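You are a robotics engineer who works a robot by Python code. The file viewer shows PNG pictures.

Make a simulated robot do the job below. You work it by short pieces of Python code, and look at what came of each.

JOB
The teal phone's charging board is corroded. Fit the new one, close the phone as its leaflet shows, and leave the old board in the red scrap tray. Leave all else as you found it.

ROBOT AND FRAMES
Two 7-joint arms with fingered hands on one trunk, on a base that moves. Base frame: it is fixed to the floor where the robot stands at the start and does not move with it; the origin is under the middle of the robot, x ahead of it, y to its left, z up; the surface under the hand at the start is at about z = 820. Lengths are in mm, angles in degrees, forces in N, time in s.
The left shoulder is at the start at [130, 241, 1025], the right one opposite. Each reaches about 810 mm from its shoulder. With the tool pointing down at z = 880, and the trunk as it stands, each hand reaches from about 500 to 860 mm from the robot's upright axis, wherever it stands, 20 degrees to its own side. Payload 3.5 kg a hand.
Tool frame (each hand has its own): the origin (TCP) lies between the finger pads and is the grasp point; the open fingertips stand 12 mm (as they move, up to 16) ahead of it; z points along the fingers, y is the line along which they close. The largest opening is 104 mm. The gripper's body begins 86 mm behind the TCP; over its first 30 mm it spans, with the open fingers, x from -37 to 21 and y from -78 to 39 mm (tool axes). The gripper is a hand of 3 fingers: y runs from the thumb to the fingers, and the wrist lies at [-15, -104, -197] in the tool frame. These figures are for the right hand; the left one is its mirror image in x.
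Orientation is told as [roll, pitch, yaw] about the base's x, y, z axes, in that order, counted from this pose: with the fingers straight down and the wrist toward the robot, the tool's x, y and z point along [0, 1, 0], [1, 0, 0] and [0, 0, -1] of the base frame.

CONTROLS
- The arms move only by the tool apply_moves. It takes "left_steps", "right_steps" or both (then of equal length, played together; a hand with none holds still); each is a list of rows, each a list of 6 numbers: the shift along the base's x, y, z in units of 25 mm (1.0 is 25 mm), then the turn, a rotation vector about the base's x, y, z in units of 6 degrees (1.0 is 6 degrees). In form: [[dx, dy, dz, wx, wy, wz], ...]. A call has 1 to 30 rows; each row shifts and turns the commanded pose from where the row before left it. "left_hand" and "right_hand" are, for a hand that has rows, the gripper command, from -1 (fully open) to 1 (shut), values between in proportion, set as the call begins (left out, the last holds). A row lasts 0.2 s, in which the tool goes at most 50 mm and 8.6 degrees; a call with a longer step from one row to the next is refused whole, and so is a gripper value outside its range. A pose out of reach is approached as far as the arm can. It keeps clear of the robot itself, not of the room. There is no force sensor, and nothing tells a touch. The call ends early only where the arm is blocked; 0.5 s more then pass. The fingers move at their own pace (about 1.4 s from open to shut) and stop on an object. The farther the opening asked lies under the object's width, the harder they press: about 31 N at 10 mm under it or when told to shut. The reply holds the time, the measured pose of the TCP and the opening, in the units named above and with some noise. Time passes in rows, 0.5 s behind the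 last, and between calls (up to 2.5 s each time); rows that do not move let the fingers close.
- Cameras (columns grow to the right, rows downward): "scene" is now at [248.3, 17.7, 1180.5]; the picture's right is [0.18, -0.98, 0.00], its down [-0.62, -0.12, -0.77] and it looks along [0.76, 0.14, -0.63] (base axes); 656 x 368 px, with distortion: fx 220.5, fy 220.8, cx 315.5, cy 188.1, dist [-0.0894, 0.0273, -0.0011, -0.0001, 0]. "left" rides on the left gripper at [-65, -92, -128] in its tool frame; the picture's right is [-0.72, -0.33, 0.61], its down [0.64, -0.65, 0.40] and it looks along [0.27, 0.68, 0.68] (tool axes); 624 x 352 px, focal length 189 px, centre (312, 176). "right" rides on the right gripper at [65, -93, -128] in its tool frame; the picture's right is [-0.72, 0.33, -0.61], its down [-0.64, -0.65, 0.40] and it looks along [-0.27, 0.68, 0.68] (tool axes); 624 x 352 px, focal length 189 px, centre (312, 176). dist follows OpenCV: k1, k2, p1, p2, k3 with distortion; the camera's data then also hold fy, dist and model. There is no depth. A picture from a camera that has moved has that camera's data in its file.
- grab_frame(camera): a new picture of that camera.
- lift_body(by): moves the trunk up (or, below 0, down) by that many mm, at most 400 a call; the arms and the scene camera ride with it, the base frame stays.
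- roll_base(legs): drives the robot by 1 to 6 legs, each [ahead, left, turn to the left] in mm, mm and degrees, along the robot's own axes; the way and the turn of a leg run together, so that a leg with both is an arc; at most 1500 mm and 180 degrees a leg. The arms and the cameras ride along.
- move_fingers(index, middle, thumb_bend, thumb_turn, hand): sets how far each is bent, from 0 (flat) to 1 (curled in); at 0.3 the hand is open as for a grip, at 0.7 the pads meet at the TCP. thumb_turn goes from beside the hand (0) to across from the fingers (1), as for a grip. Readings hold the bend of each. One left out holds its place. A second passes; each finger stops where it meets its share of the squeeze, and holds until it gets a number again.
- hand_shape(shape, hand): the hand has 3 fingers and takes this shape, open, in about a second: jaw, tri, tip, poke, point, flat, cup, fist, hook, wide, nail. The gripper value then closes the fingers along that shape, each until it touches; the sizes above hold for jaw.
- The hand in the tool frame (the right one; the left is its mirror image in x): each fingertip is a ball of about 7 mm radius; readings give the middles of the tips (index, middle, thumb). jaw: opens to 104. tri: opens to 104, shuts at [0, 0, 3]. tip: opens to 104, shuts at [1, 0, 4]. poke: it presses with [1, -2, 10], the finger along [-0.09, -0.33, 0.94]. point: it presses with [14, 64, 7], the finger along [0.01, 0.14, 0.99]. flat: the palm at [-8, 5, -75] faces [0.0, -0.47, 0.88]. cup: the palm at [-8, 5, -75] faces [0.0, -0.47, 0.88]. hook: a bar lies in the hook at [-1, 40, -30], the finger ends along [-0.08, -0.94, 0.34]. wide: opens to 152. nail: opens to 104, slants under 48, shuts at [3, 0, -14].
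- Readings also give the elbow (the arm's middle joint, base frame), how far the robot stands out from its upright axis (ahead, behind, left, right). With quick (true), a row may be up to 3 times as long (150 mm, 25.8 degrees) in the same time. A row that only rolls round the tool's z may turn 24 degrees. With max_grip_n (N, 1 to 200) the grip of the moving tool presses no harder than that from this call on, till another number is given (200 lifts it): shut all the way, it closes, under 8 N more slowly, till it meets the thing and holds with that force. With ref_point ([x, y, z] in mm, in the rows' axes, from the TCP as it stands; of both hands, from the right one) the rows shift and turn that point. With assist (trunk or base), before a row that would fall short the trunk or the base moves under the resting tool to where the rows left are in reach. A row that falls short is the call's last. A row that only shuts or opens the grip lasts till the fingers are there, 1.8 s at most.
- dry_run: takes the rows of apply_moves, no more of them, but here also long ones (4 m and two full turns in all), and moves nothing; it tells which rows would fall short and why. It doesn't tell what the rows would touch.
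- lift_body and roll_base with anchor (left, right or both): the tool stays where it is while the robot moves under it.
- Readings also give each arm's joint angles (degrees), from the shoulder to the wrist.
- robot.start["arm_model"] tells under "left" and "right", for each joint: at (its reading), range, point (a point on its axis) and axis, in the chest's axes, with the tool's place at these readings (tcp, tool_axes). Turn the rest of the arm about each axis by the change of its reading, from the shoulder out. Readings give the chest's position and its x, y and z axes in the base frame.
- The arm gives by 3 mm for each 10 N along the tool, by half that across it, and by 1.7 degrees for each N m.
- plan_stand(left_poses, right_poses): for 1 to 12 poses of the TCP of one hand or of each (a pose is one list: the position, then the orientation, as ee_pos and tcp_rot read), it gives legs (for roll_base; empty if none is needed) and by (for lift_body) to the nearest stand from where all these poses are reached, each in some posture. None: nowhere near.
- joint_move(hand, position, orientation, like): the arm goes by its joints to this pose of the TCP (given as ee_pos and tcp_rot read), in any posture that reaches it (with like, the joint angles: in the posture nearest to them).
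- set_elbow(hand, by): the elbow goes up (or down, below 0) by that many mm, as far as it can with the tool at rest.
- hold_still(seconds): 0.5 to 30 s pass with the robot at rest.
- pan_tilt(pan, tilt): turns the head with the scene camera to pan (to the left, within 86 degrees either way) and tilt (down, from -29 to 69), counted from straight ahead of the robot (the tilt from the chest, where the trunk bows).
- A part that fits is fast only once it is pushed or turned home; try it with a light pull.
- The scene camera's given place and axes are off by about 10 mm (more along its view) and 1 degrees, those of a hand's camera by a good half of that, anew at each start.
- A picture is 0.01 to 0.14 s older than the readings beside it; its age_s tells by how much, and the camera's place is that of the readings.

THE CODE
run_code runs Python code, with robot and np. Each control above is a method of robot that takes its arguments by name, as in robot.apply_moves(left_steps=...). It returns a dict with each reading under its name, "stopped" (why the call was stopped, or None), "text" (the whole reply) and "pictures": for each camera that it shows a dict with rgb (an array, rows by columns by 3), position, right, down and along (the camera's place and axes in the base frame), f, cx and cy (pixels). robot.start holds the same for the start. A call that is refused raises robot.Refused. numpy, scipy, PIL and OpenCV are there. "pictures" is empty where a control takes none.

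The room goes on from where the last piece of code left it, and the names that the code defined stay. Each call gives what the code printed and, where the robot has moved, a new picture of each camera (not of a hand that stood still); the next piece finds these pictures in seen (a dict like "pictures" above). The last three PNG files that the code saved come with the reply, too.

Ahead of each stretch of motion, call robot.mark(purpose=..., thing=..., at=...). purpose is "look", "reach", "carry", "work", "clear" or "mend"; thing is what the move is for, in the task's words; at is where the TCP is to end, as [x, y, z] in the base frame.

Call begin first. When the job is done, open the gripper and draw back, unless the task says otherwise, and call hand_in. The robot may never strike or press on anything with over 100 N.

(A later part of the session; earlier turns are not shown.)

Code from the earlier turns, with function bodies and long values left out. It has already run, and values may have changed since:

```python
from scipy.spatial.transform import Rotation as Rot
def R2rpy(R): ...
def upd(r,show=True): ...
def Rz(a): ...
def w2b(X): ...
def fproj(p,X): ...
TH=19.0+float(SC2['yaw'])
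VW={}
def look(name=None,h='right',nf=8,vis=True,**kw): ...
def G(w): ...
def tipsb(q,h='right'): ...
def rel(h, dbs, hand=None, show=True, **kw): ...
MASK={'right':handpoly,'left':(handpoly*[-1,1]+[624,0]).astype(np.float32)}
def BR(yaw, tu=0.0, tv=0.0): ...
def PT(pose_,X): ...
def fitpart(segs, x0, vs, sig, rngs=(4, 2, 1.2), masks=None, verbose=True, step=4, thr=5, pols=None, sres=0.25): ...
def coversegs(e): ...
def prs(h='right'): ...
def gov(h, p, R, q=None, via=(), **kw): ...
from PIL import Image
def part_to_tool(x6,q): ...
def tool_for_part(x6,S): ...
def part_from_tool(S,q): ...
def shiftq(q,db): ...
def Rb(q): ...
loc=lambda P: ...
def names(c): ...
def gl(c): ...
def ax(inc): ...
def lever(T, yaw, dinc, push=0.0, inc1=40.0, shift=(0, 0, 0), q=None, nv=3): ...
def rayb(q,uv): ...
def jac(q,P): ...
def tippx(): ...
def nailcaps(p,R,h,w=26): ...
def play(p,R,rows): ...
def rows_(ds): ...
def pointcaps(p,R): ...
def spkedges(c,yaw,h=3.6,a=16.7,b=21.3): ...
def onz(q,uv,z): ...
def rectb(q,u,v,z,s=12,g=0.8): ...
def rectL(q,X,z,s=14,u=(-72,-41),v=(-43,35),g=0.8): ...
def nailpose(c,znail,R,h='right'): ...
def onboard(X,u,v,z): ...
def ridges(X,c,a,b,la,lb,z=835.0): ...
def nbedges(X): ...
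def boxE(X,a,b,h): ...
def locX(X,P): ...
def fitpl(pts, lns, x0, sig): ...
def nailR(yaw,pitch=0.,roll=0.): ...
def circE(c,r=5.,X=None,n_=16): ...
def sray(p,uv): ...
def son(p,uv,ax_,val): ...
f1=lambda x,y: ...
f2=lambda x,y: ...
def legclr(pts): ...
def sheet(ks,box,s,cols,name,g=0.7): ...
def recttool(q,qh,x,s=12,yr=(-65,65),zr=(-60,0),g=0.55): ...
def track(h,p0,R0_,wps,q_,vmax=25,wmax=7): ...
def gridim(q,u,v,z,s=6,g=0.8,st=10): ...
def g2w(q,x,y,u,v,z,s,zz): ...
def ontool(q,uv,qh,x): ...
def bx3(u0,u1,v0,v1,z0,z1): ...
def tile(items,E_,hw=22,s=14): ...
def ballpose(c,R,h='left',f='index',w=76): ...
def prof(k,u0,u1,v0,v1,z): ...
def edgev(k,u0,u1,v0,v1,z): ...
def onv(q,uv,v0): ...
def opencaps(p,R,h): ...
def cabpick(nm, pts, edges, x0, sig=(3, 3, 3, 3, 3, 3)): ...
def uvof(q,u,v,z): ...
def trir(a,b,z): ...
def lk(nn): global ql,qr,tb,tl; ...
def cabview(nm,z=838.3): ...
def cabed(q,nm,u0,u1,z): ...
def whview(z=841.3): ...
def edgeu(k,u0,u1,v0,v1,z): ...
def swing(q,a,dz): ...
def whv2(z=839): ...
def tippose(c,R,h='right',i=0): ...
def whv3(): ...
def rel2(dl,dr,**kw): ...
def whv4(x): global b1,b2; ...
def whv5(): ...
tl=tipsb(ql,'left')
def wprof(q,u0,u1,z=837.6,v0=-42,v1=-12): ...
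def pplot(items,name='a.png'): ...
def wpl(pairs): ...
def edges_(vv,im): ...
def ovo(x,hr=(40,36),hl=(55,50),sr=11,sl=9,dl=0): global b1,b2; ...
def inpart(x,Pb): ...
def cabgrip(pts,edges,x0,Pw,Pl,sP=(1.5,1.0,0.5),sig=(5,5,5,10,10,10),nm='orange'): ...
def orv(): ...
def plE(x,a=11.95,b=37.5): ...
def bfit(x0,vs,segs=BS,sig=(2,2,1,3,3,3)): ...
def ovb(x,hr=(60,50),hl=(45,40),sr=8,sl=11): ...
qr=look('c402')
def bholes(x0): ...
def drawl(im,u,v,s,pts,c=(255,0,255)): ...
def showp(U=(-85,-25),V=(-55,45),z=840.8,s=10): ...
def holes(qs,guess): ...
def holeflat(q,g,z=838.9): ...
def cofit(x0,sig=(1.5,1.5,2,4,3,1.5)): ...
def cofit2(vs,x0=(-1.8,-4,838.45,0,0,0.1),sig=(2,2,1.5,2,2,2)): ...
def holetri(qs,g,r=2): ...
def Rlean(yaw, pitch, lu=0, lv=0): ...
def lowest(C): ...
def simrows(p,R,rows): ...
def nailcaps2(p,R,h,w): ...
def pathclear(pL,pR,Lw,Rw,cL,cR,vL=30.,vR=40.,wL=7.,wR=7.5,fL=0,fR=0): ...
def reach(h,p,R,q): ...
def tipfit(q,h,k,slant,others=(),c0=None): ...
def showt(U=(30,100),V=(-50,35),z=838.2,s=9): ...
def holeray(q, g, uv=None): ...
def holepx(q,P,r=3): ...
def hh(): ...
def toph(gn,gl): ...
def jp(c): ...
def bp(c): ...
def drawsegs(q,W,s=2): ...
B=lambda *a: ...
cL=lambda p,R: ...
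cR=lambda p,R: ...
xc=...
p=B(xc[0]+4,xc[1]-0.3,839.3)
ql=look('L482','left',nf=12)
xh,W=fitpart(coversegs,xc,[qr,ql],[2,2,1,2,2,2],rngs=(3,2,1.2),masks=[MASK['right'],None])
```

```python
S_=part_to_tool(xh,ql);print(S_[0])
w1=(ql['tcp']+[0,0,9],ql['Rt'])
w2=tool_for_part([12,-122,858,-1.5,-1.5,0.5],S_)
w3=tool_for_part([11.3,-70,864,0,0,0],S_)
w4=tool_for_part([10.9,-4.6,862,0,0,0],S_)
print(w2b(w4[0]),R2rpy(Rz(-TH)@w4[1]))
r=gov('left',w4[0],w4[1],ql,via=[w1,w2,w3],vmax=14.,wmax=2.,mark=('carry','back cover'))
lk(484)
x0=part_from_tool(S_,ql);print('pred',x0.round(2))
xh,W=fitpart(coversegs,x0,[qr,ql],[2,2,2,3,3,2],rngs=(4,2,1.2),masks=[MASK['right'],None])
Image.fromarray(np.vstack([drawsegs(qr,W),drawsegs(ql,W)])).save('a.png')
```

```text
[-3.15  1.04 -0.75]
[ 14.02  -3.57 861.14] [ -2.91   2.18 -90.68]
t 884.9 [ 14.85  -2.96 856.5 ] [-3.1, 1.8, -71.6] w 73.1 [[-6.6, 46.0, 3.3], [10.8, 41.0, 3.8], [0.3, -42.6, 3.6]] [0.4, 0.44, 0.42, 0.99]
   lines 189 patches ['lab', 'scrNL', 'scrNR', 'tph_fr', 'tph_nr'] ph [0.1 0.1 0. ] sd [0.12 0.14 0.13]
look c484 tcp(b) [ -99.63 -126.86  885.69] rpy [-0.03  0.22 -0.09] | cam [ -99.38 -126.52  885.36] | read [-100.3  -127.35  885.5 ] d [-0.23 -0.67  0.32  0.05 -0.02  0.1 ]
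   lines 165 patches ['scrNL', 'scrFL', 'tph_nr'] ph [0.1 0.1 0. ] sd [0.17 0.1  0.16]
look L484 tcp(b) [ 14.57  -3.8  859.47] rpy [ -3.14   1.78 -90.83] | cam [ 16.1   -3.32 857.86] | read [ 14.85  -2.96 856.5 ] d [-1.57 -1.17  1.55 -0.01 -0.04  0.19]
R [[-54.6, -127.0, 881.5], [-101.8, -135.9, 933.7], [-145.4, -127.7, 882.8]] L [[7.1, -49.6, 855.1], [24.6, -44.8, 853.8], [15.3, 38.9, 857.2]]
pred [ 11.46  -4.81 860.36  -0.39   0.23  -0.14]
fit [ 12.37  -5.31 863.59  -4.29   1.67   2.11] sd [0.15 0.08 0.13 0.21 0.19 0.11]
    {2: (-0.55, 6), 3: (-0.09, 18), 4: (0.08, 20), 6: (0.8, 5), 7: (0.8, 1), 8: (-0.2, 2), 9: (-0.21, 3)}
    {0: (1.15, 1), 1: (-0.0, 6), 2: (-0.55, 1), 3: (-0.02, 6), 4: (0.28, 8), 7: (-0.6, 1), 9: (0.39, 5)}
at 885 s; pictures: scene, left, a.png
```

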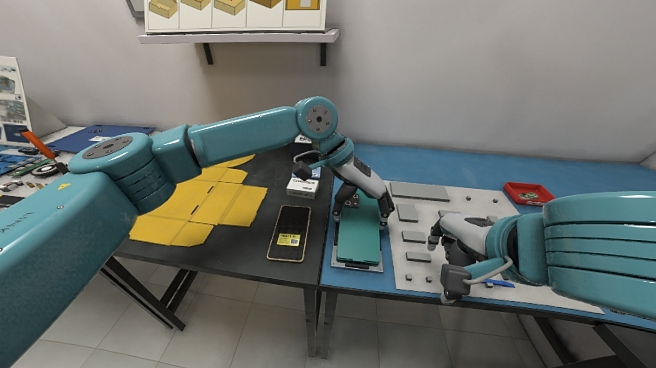

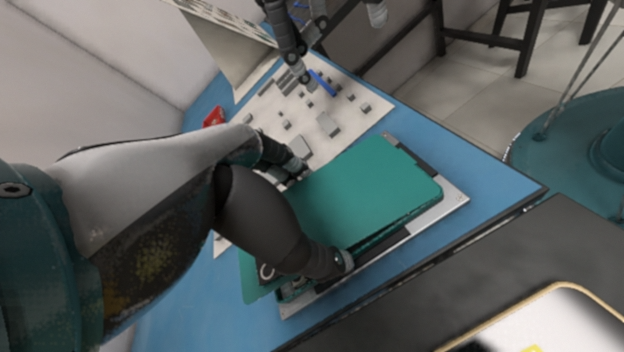

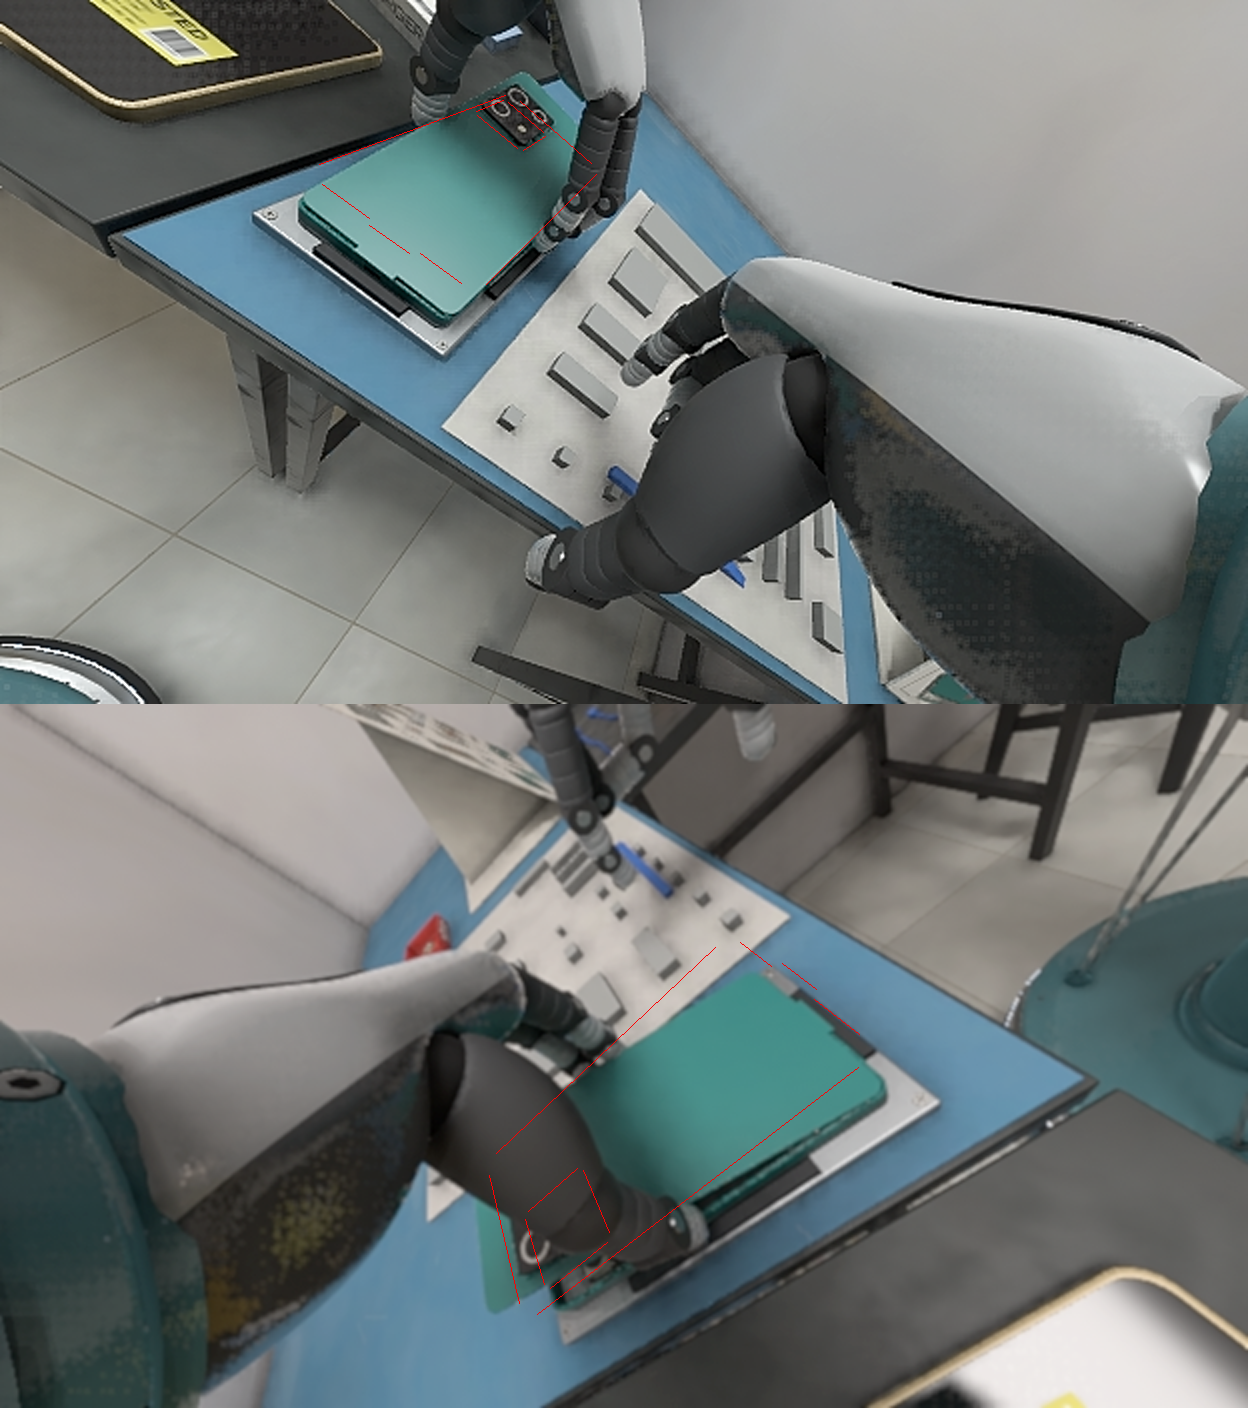

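```python
best=[]
for pit in (-8,-11,-14):
  for z in (859,862):
    x,W_=fitpart(coversegs,[12,-4.8,z,0,pit,0],[qr,ql],[3,3,3,3,3,3],rngs=(6,4,2,1.2),masks=[MASK['right'],None],verbose=False);print(pit,z,x.round(2))
xh,W=fitpart(coversegs,x,[qr,ql],[3,3,3,3,3,3],rngs=(2,1.2),masks=[MASK['right'],None])
def crop2(q,W,c,hw=90,hh=70,s=5):
    im=drawsegs(q,W,s);p=fproj(q,B(*c)[None])[0];x0=int(max(0,p[0]-hw)*s);y0=int(max(0,p[1]-hh)*s);o=np.zeros((2*hh*s,2*hw*s,3),np.uint8);t=im[y0:y0+2*hh*s,x0:x0+2*hw*s];o[:t.shape[0],:t.shape[1]]=t;return o
Image.fromarray(np.hstack([crop2(qr,W,(0,-5,850),90,75),crop2(ql,W,(0,-5,850),110,75)])).save('a.png')
print(w2b(PT(xh,np.array([[-83.65,39.4,-1.8],[-83.65,-39.4,-1.8],[83.65,39.4,-1.8],[83.65,-39.4,-1.8]]))).round(1))
print(inpart(xh,tl).round(1))
```

```text
-8 859 [ 10.25  -4.62 861.37  -0.43 -11.8    0.34]
-8 862 [ 10.26  -4.66 861.35  -0.41 -11.78   0.3 ]
-11 859 [ 10.25  -4.67 861.35  -0.4  -11.78   0.3 ]
-11 862 [ 10.25  -4.66 861.36  -0.42 -11.78   0.31]
-14 859 [ 10.25  -4.66 861.34  -0.41 -11.79   0.29]
-14 862 [ 10.25  -4.64 861.36  -0.43 -11.79   0.33]
fit [ 10.24  -4.64 861.37  -0.44 -11.79   0.32] sd [0.06 0.08 0.08 0.2  0.07 0.09]
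    {0: (-0.24, 5), 1: (0.06, 6), 2: (0.24, 9), 3: (0.11, 20), 4: (0.0, 28), 5: (0.25, 5), 6: (-0.18, 6), 7: (0.34, 5), 8: (-0.5, 2), 9: (1.22, 3)}
    {0: (0.1, 4), 1: (-0.14, 6), 2: (-0.07, 12), 3: (0.14, 21), 4: (-1.03, 42), 5: (1.23, 4), 7: (-0.13, 8), 9: (-0.16, 6)}
[[-71.4  34.3 842.2]
 [-71.1 -44.5 842.8]
 [ 92.3  35.2 876.4]
 [ 92.7 -43.6 877. ]]
[[ -4.6 -44.9  -5.8]
 [ 12.2 -40.1 -10.6]
 [  4.3  43.5  -4.8]]
at 885 s; pictures: a.png
```

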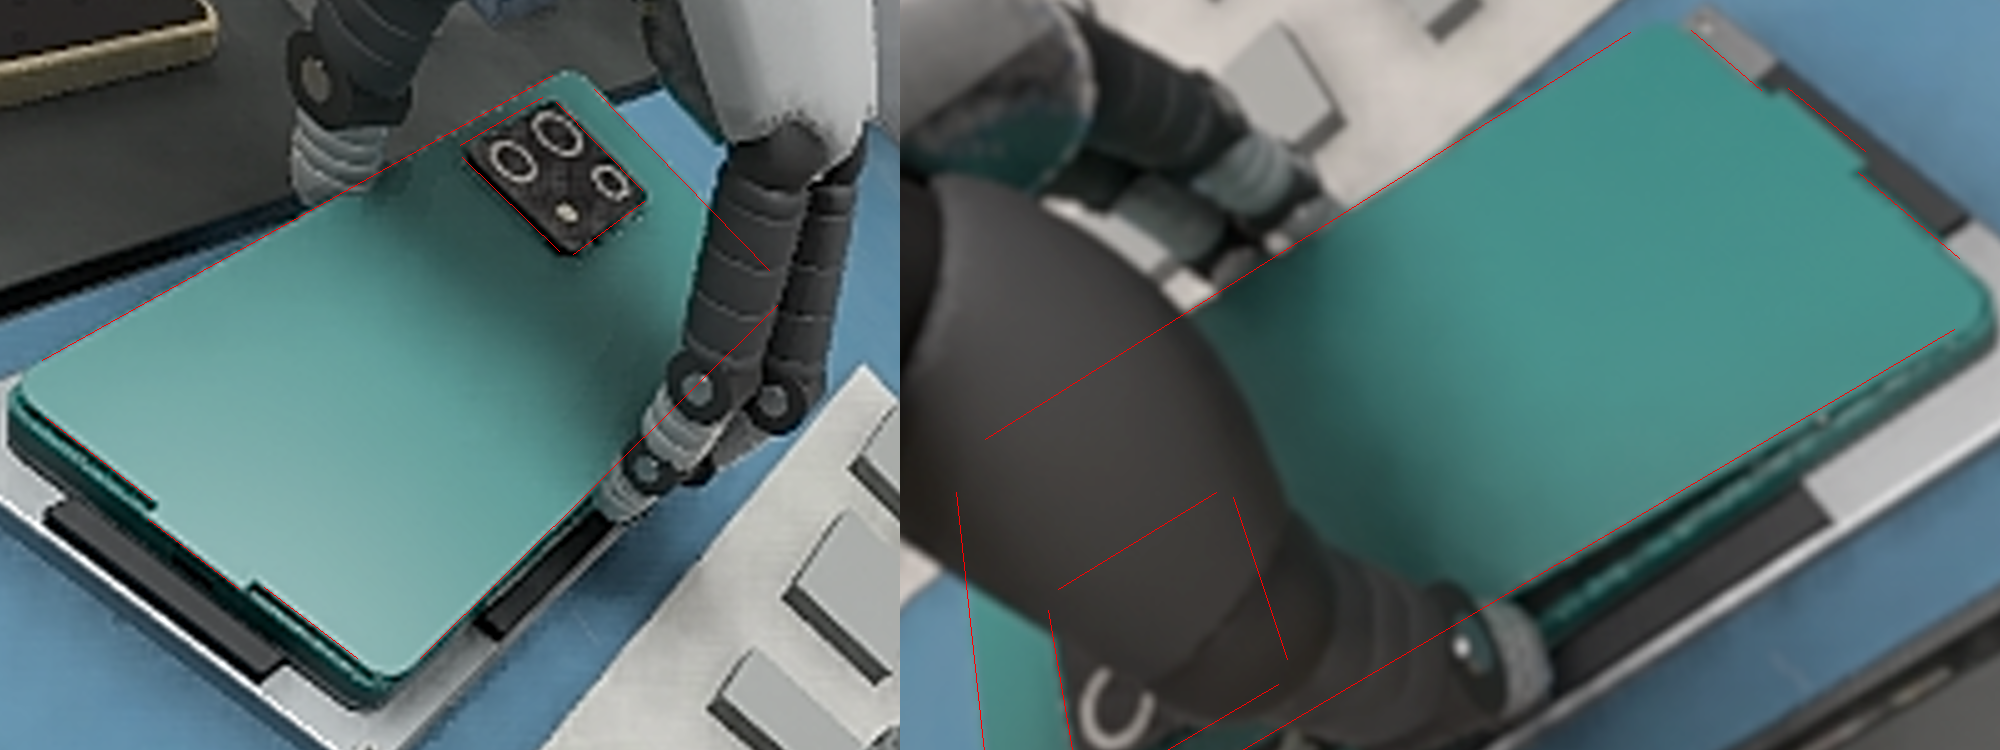

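```python
Rg=Rz(TH)@Rot.from_euler('z',-0.6,degrees=True).as_matrix()@Rz(-TH)@VW['L483']['Rt']
print(R2rpy(Rz(-TH)@Rg))
p=B(14.0,-4.2,850.5)
r=gov('left',p,Rg,ql,vmax=2.,wmax=1.2,hand=G(75),mark=('carry','back cover'))
lk(485)
best=[]
for pit in (-10,-6,-2,2):
    x,W_=fitpart(coversegs,[10.8,-4.7,852,0,pit,0],[qr,ql],[3,3,3,3,3,3],rngs=(6,4,2,1.2),masks=[MASK['right'],None],verbose=False);print(pit,x.round(2));best.append(x)
xh,W=fitpart(coversegs,np.median(best,0),[qr,ql],[3,3,3,3,3,3],rngs=(3,2,1.2),masks=[MASK['right'],None])
def covrep():
    Image.fromarray(np.hstack([crop2(qr,W,(0,-5,850),90,75),crop2(ql,W,(0,-5,850),110,75)])).save('a.png')
    print(w2b(PT(xh,np.array([[-83.65,39.4,-1.8],[-83.65,-39.4,-1.8],[83.65,39.4,-1.8],[83.65,-39.4,-1.8]]))).round(1))
    print(inpart(xh,tl).round(1))
covrep()
```

```text
[  0.    -0.67 -90.23]
t 886.2 [ 15.05  -2.71 850.4 ] [0.1, -0.5, -71.2] w 74.4 [[-7.4, 47.1, 4.1], [10.6, 42.2, 4.7], [-0.3, -43.3, 2.5]] [0.39, 0.43, 0.42, 0.99]
   lines 193 patches ['lab', 'scrNL', 'scrNR', 'tph_fr', 'tph_nr'] ph [0.1 0.1 0. ] sd [0.13 0.14 0.12]
look c485 tcp(b) [ -99.44 -126.91  885.77] rpy [-0.    0.24 -0.1 ] | cam [ -99.38 -126.49  885.65] | read [-100.2  -127.39  885.7 ] d [ 0.04 -0.68  0.15  0.04  0.01  0.1 ]
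   lines 169 patches ['scrNL', 'scrFL'] ph [0.1 0.1 0. ] sd [0.16 0.09 0.19]
look L485 tcp(b) [ 14.44  -3.94 852.41] rpy [ -0.01  -0.39 -90.43] | cam [ 14.78  -3.24 850.97] | read [ 15.05  -2.71 850.4 ] d [-0.33 -0.99  1.38 -0.02 -0.03  0.16]
R [[-54.5, -127.1, 881.6], [-101.6, -136.0, 933.8], [-145.3, -127.7, 882.9]] L [[6.7, -51.0, 848.6], [24.7, -46.3, 848.0], [14.5, 39.3, 849.6]]
-10 [ 10.41  -4.66 854.29  -3.5   -6.66  -0.03]
-6 [ 10.42  -4.64 854.28  -3.49  -6.66  -0.01]
-2 [ 10.42  -4.64 854.29  -3.5   -6.66  -0.02]
2 [  9.57  -3.76 850.73  -1.9   -2.7    1.52]
fit [ 10.42  -4.64 854.3   -3.53  -6.66  -0.02] sd [0.05 0.07 0.09 0.23 0.06 0.07]
    {0: (-0.11, 5), 1: (-0.01, 6), 2: (0.1, 8), 3: (0.36, 20), 4: (-0.23, 27), 5: (0.13, 5), 6: (-0.22, 5), 7: (0.42, 5), 8: (0.08, 3), 9: (0.88, 3)}
    {0: (0.08, 4), 1: (-0.07, 6), 2: (0.01, 11), 3: (0.92, 24), 4: (-0.08, 42), 5: (0.06, 4), 7: (-0.31, 7), 9: (-0.71, 5)}
[[-72.2  34.6 840.4]
 [-72.8 -44.1 845.2]
 [ 94.   34.5 859.8]
 [ 93.4 -44.1 864.6]]
[[ -4.3 -46.   -8. ]
 [ 13.5 -41.  -10.5]
 [  3.5  44.2  -2.4]]
at 886 s; pictures: scene, left, a.png
```

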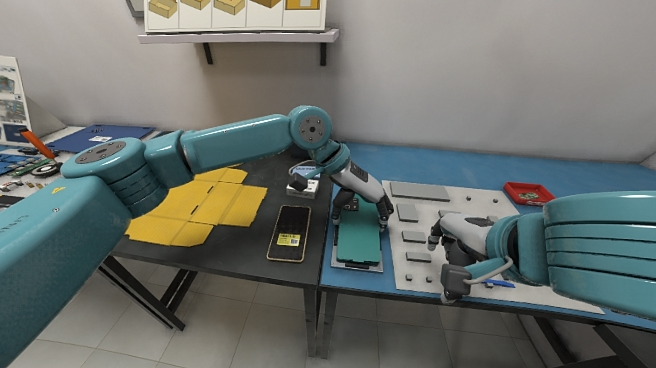

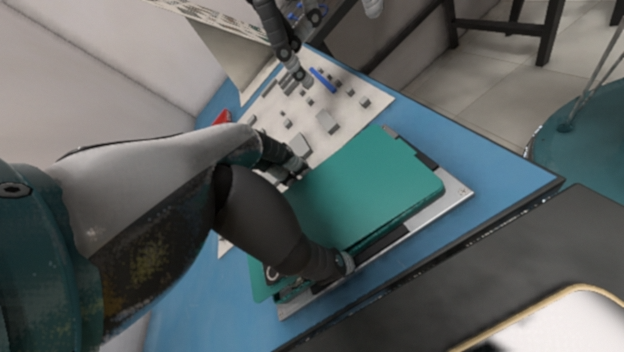

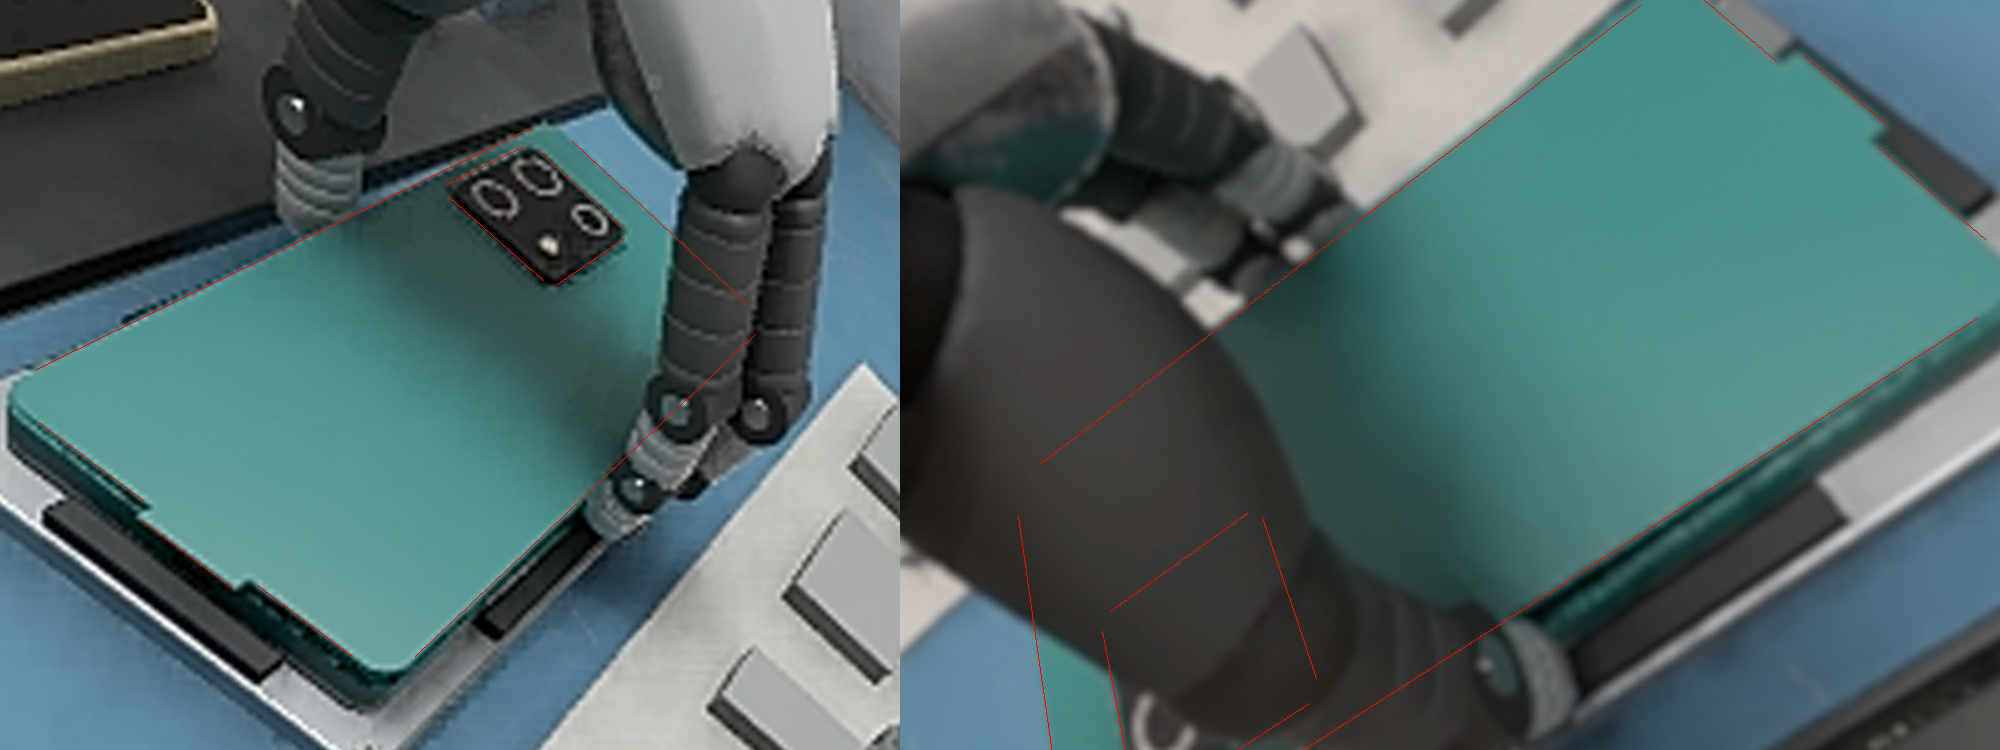

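```python
robot.mark(purpose='carry',thing='back cover',at=[float(x) for x in B(14.4,-4,846)])
r=upd(robot.move_fingers(middle=0.385,hand='left'),False);prs('left')
def covfit(nn,starts):
    global xh,W
    lk(nn);best=[]
    for x0 in starts:
        x,W_=fitpart(coversegs,x0,[qr,ql],[3,3,3,3,3,3],rngs=(5,3,2,1.2),masks=[MASK['right'],None],verbose=False);print(x.round(2));best.append(x)
    xh,W=fitpart(coversegs,np.median(best,0),[qr,ql],[3,3,3,3,3,3],rngs=(3,2,1.2),masks=[MASK['right'],None]);covrep()
covfit(486,[xh,xh+[0,0,-2,1,2,0],xh+[0,0,-3,0,4,0]])
```

```text
t 887.0 [ 15.05  -2.4  850.  ] [0.0, -0.5, -71.2] w 76.6 [[-7.5, 47.9, 4.4], [10.4, 49.0, 3.5], [-0.3, -43.3, 2.5]] [0.39, 0.38, 0.4, 0.99]
   lines 189 patches ['lab', 'scrNL', 'scrNR', 'tph_fr', 'tph_nr'] ph [0.1 0.1 0. ] sd [0.12 0.14 0.12]
look c486 tcp(b) [ -99.47 -126.82  885.77] rpy [-0.01  0.23 -0.1 ] | cam [ -99.46 -126.46  885.66] | read [-100.2  -127.39  885.7 ] d [ 0.04 -0.6   0.12  0.04 -0.01  0.1 ]
   lines 154 patches ['scrNL'] ph [0.1 0.1 0. ] sd [0.16 0.09 0.24]
look L486 tcp(b) [ 14.37  -3.64 852.01] rpy [ -0.02  -0.36 -90.43] | cam [ 14.69  -2.95 850.58] | read [ 15.05  -2.4  850.  ] d [-0.34 -0.97  1.35 -0.   -0.05  0.14]
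R [[-54.5, -127.0, 881.6], [-101.6, -135.9, 933.8], [-145.3, -127.6, 882.9]] L [[6.5, -51.5, 847.9], [24.4, -52.7, 848.8], [14.4, 39.6, 849.2]]
[  7.35  -2.94 855.23  -2.4   -4.73  -1.23]
[  9.88  -4.76 851.61   0.85  -5.08   0.36]
[ 10.3   -3.98 850.07  -4.    -3.27  -0.7 ]
fit [  9.88  -4.   851.74  -1.05  -5.08  -1.14] sd [0.08 0.09 0.11 0.24 0.09 0.12]
    {0: (0.12, 5), 1: (-0.3, 6), 2: (0.08, 4), 3: (-0.18, 20), 4: (-0.58, 9), 5: (1.38, 4), 6: (0.04, 5), 8: (1.03, 2), 9: (1.65, 1)}
    {1: (1.5, 1), 2: (-0.36, 1), 3: (-0.43, 4), 4: (-0.17, 28), 5: (-0.01, 3), 7: (-0.04, 6), 9: (0.15, 7)}
[[-72.4  37.  841.8]
 [-74.1 -41.8 843.2]
 [ 94.2  33.7 856.6]
 [ 92.5 -45.1 858.1]]
[[ -2.8 -47.5  -4.5]
 [ 15.2 -48.4  -5.2]
 [  3.4  43.8  -2. ]]
at 887 s; pictures: scene, a.png
```

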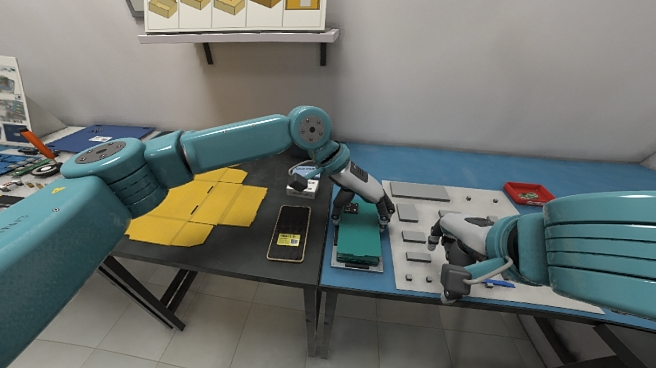

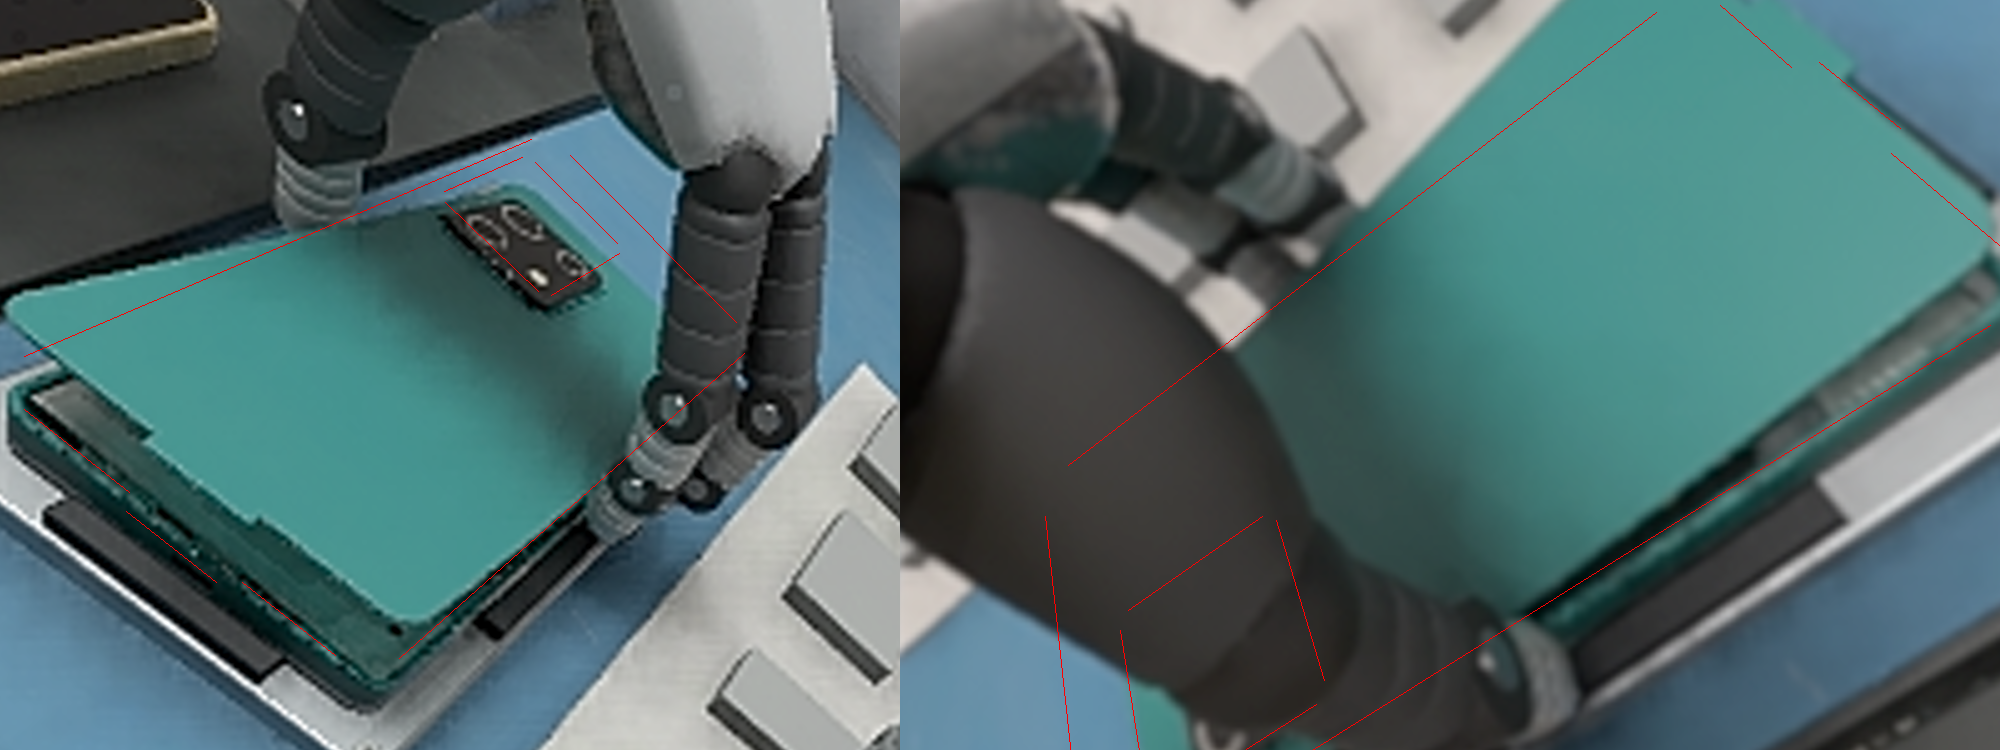

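```python
best=[]
for x0 in ([10.5,-4.7,852,0,7,0],[11,-4.7,852,-1,6,-1.5],[11,-4.7,853,0,8,1.5]):
    x,W_=fitpart(coversegs,x0,[qr,ql],[3,3,3,3,3,3],rngs=(5,3,2,1.2),masks=[MASK['right'],None],verbose=False);print(x.round(2));best.append(x)
xh,W=fitpart(coversegs,np.median(best,0),[qr,ql],[3,3,3,3,3,3],rngs=(3,2,1.2),masks=[MASK['right'],None]);covrep()
```

```text
[ 10.32  -4.71 853.42  -3.49   6.32  -1.16]
[ 10.27  -4.73 853.46  -3.47   6.33  -1.24]
[ 10.35  -4.67 853.41  -3.49   6.32  -1.1 ]
fit [ 10.35  -4.67 853.42  -3.51   6.31  -1.1 ] sd [0.05 0.07 0.08 0.16 0.05 0.08]
    {0: (-0.5, 5), 1: (-0.02, 6), 2: (0.04, 10), 3: (0.81, 16), 4: (-0.48, 24), 5: (0.03, 5), 6: (0.61, 5), 7: (0.39, 5), 8: (0.24, 2), 9: (0.6, 2)}
    {0: (-0.13, 4), 1: (0.04, 7), 2: (-0.2, 8), 3: (0.12, 25), 4: (-0.04, 38), 5: (0.83, 2), 7: (0.03, 4), 9: (-0.09, 5)}
[[-72.5  36.1 858.4]
 [-73.5 -42.5 863.2]
 [ 93.8  32.9 840. ]
 [ 92.8 -45.7 844.8]]
[[ -2.3 -46.5  -8.7]
 [ 15.4 -47.5  -5.9]
 [  3.6  44.5  -1.1]]
at 887 s; pictures: a.png
```

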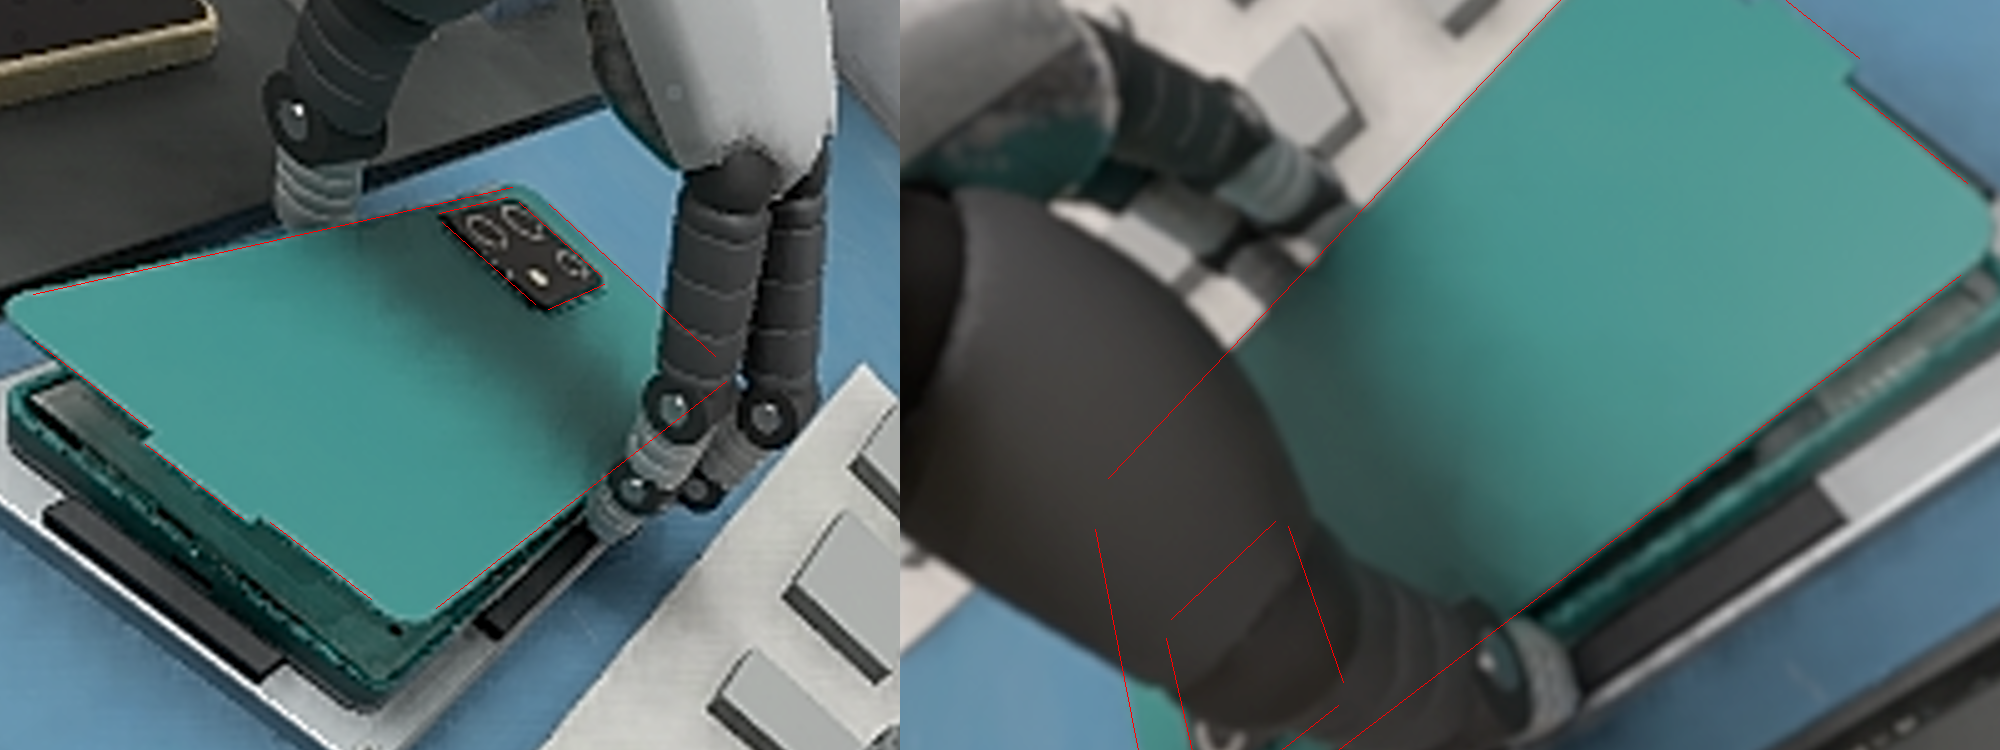

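```python
robot.mark(purpose='carry',thing='back cover',at=[float(x) for x in B(14.8,-3.7,845.2)])
rel('left',[(0.15,0,-1.8,-0.4,0,0.4),(0.15,0,-1.8,-0.4,0,0.4),(0.1,0,-1.8,-0.4,0,0.3),(0,0,-1.5,-0.4,0,0)])
covfit(487,[[10.7,-4.7,846.5,-5,1,0],[10.7,-4.7,847,-5,2.5,-1],[10.7,-4.7,845.5,-4,0,0.5]])
```

```text
t 888.2 stop None [ 16.05  -3.49 844.5 ] [0.1, -2.3, -70.1] w 77.5 [[-7.2, 46.1, 4.3], [10.4, 49.0, 3.5], [0.5, -45.2, 3.3]]
   lines 194 patches ['lab', 'scrNL', 'scrNR', 'tph_fr', 'tph_nr'] ph [0.1 0.1 0. ] sd [0.13 0.14 0.13]
look c487 tcp(b) [ -99.74 -126.8   885.87] rpy [-0.02  0.2  -0.09] | cam [ -99.69 -126.36  885.79] | read [-100.58 -127.25  885.9 ] d [ 0.02 -0.68  0.07  0.04 -0.02  0.1 ]
   lines 175 patches ['scrNL'] ph [0.1 0.1 0. ] sd [0.15 0.08 0.25]
look L487 tcp(b) [ 15.1   -3.6  846.48] rpy [  0.2   -2.05 -89.33] | cam [ 15.63  -2.24 844.92] | read [ 16.05  -3.49 844.5 ] d [-0.17 -1.46  1.47 -0.02 -0.04  0.03]
R [[-54.7, -127.0, 881.7], [-101.9, -135.9, 933.9], [-145.5, -127.6, 882.9]] L [[8.5, -49.9, 843.8], [26.1, -52.6, 844.8], [15.1, 41.5, 841.6]]
[ 11.15  -4.11 847.03  -5.34   0.77   0.53]
[ 11.14  -4.12 847.03  -5.32   0.77   0.52]
[ 11.14  -4.09 847.04  -5.33   0.77   0.53]
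fit [ 11.14  -4.12 847.03  -5.35   0.77   0.52] sd [0.05 0.08 0.08 0.22 0.05 0.08]
    {0: (-0.29, 5), 1: (0.02, 6), 2: (-0.04, 8), 3: (0.16, 16), 4: (-0.69, 24), 5: (0.06, 5), 6: (-0.34, 5), 7: (0.3, 4), 8: (0.35, 2), 9: (0.81, 3)}
    {0: (-0.02, 4), 1: (-0.04, 6), 2: (-0.07, 10), 3: (0.38, 25), 4: (-0.12, 37), 5: (0.24, 4), 7: (0.05, 5), 9: (-0.08, 5)}
[[-72.9  34.2 842.7]
 [-72.1 -44.3 850. ]
 [ 94.4  35.7 840.4]
 [ 95.2 -42.8 847.8]]
[[ -3.1 -45.3  -7.5]
 [ 14.5 -48.2  -6.6]
 [  4.4  45.8  -1.1]]
at 888 s; pictures: scene, left, a.png
```

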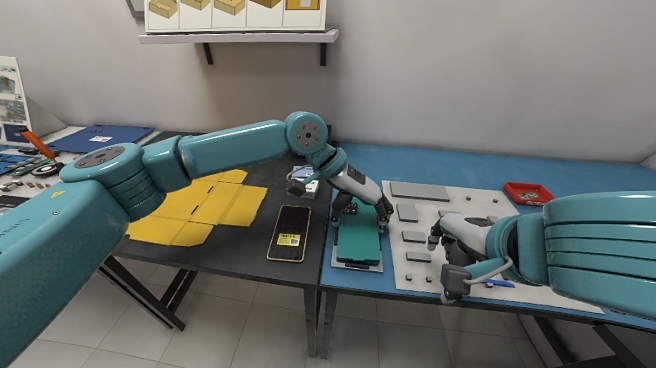

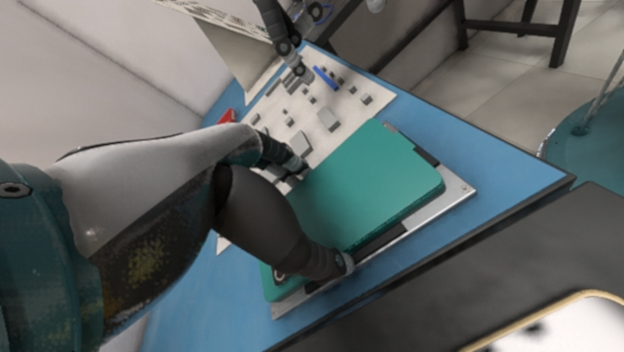

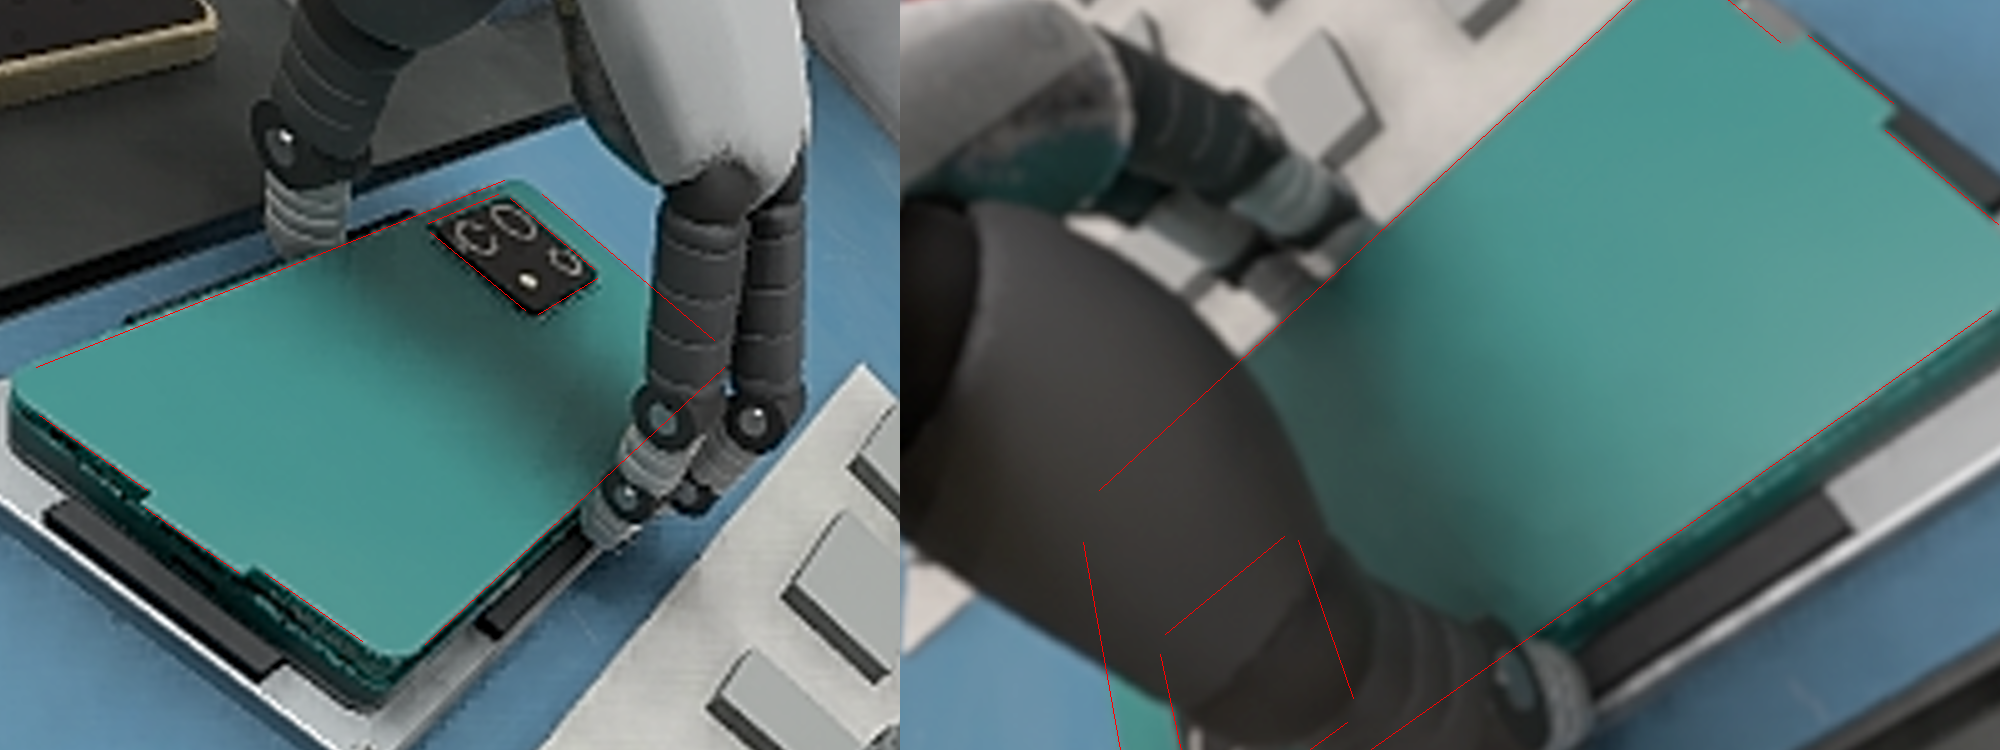

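```python
robot.mark(purpose='carry',thing='back cover',at=[float(x) for x in B(15.1,-3.6,846.4)])
r=upd(robot.move_fingers(index=0.355,middle=0.37,hand='left'),False);prs('left')
covfit(488,[[10.9,-4.6,842.6,0,0,0],[10.9,-4.6,844,-2,0,0.5],[11,-4.6,843,0,0,-1]])
```

```text
t 889.2 [ 16.11  -3.61 844.2 ] [0.1, -2.1, -70.2] w 82.9 [[-7.2, 53.4, 4.2], [10.4, 49.0, 3.5], [0.5, -45.2, 3.3]] [0.35, 0.37, 0.41, 0.99]
   lines 194 patches ['lab', 'scrNL', 'scrNR', 'tph_fr', 'tph_nr'] ph [0.1 0.1 0. ] sd [0.12 0.14 0.12]
look c488 tcp(b) [ -99.74 -126.81  885.9 ] rpy [-0.02  0.21 -0.09] | cam [ -99.74 -126.47  885.69] | read [-100.49 -127.29  885.9 ] d [ 0.04 -0.59  0.21  0.04 -0.01  0.1 ]
   lines 174 patches ['scrNL'] ph [0.1 0.1 0. ] sd [0.15 0.08 0.22]
look L488 tcp(b) [ 15.15  -3.59 846.27] rpy [  0.21  -1.96 -89.31] | cam [ 15.55  -2.32 844.67] | read [ 16.11  -3.61 844.2 ] d [-0.11 -1.36  1.49 -0.02 -0.05  0.04]
R [[-54.8, -127.0, 881.7], [-101.9, -135.9, 933.9], [-145.6, -127.6, 883.0]] L [[8.6, -57.2, 843.9], [26.2, -52.6, 844.5], [15.1, 41.5, 841.4]]
[ 11.1   -4.36 842.26   0.42  -0.05   0.41]
[ 11.1   -4.36 842.26   0.38  -0.05   0.41]
[ 11.06  -4.64 842.35   0.17  -0.06   0.21]
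fit [ 11.1   -4.35 842.25   0.41  -0.04   0.42] sd [0.05 0.08 0.1  0.23 0.05 0.08]
    {0: (-0.09, 5), 1: (0.02, 6), 2: (-0.03, 7), 3: (0.54, 20), 4: (-0.19, 23), 5: (0.01, 5), 6: (-0.5, 5), 7: (0.17, 5), 8: (-0.04, 3), 9: (0.98, 3)}
    {0: (-0.07, 3), 1: (-0.03, 6), 2: (-0.1, 9), 3: (1.27, 18), 4: (0.11, 38), 5: (0.11, 4), 7: (0.07, 5), 9: (-0.21, 6)}
[[-72.8  34.5 840.7]
 [-72.3 -44.3 840.1]
 [ 94.5  35.7 840.8]
 [ 95.  -43.1 840.2]]
[[ -2.9 -52.8   2. ]
 [ 14.7 -48.3   2.6]
 [  4.4  45.8  -1.2]]
at 889 s; pictures: scene, left, a.png
```

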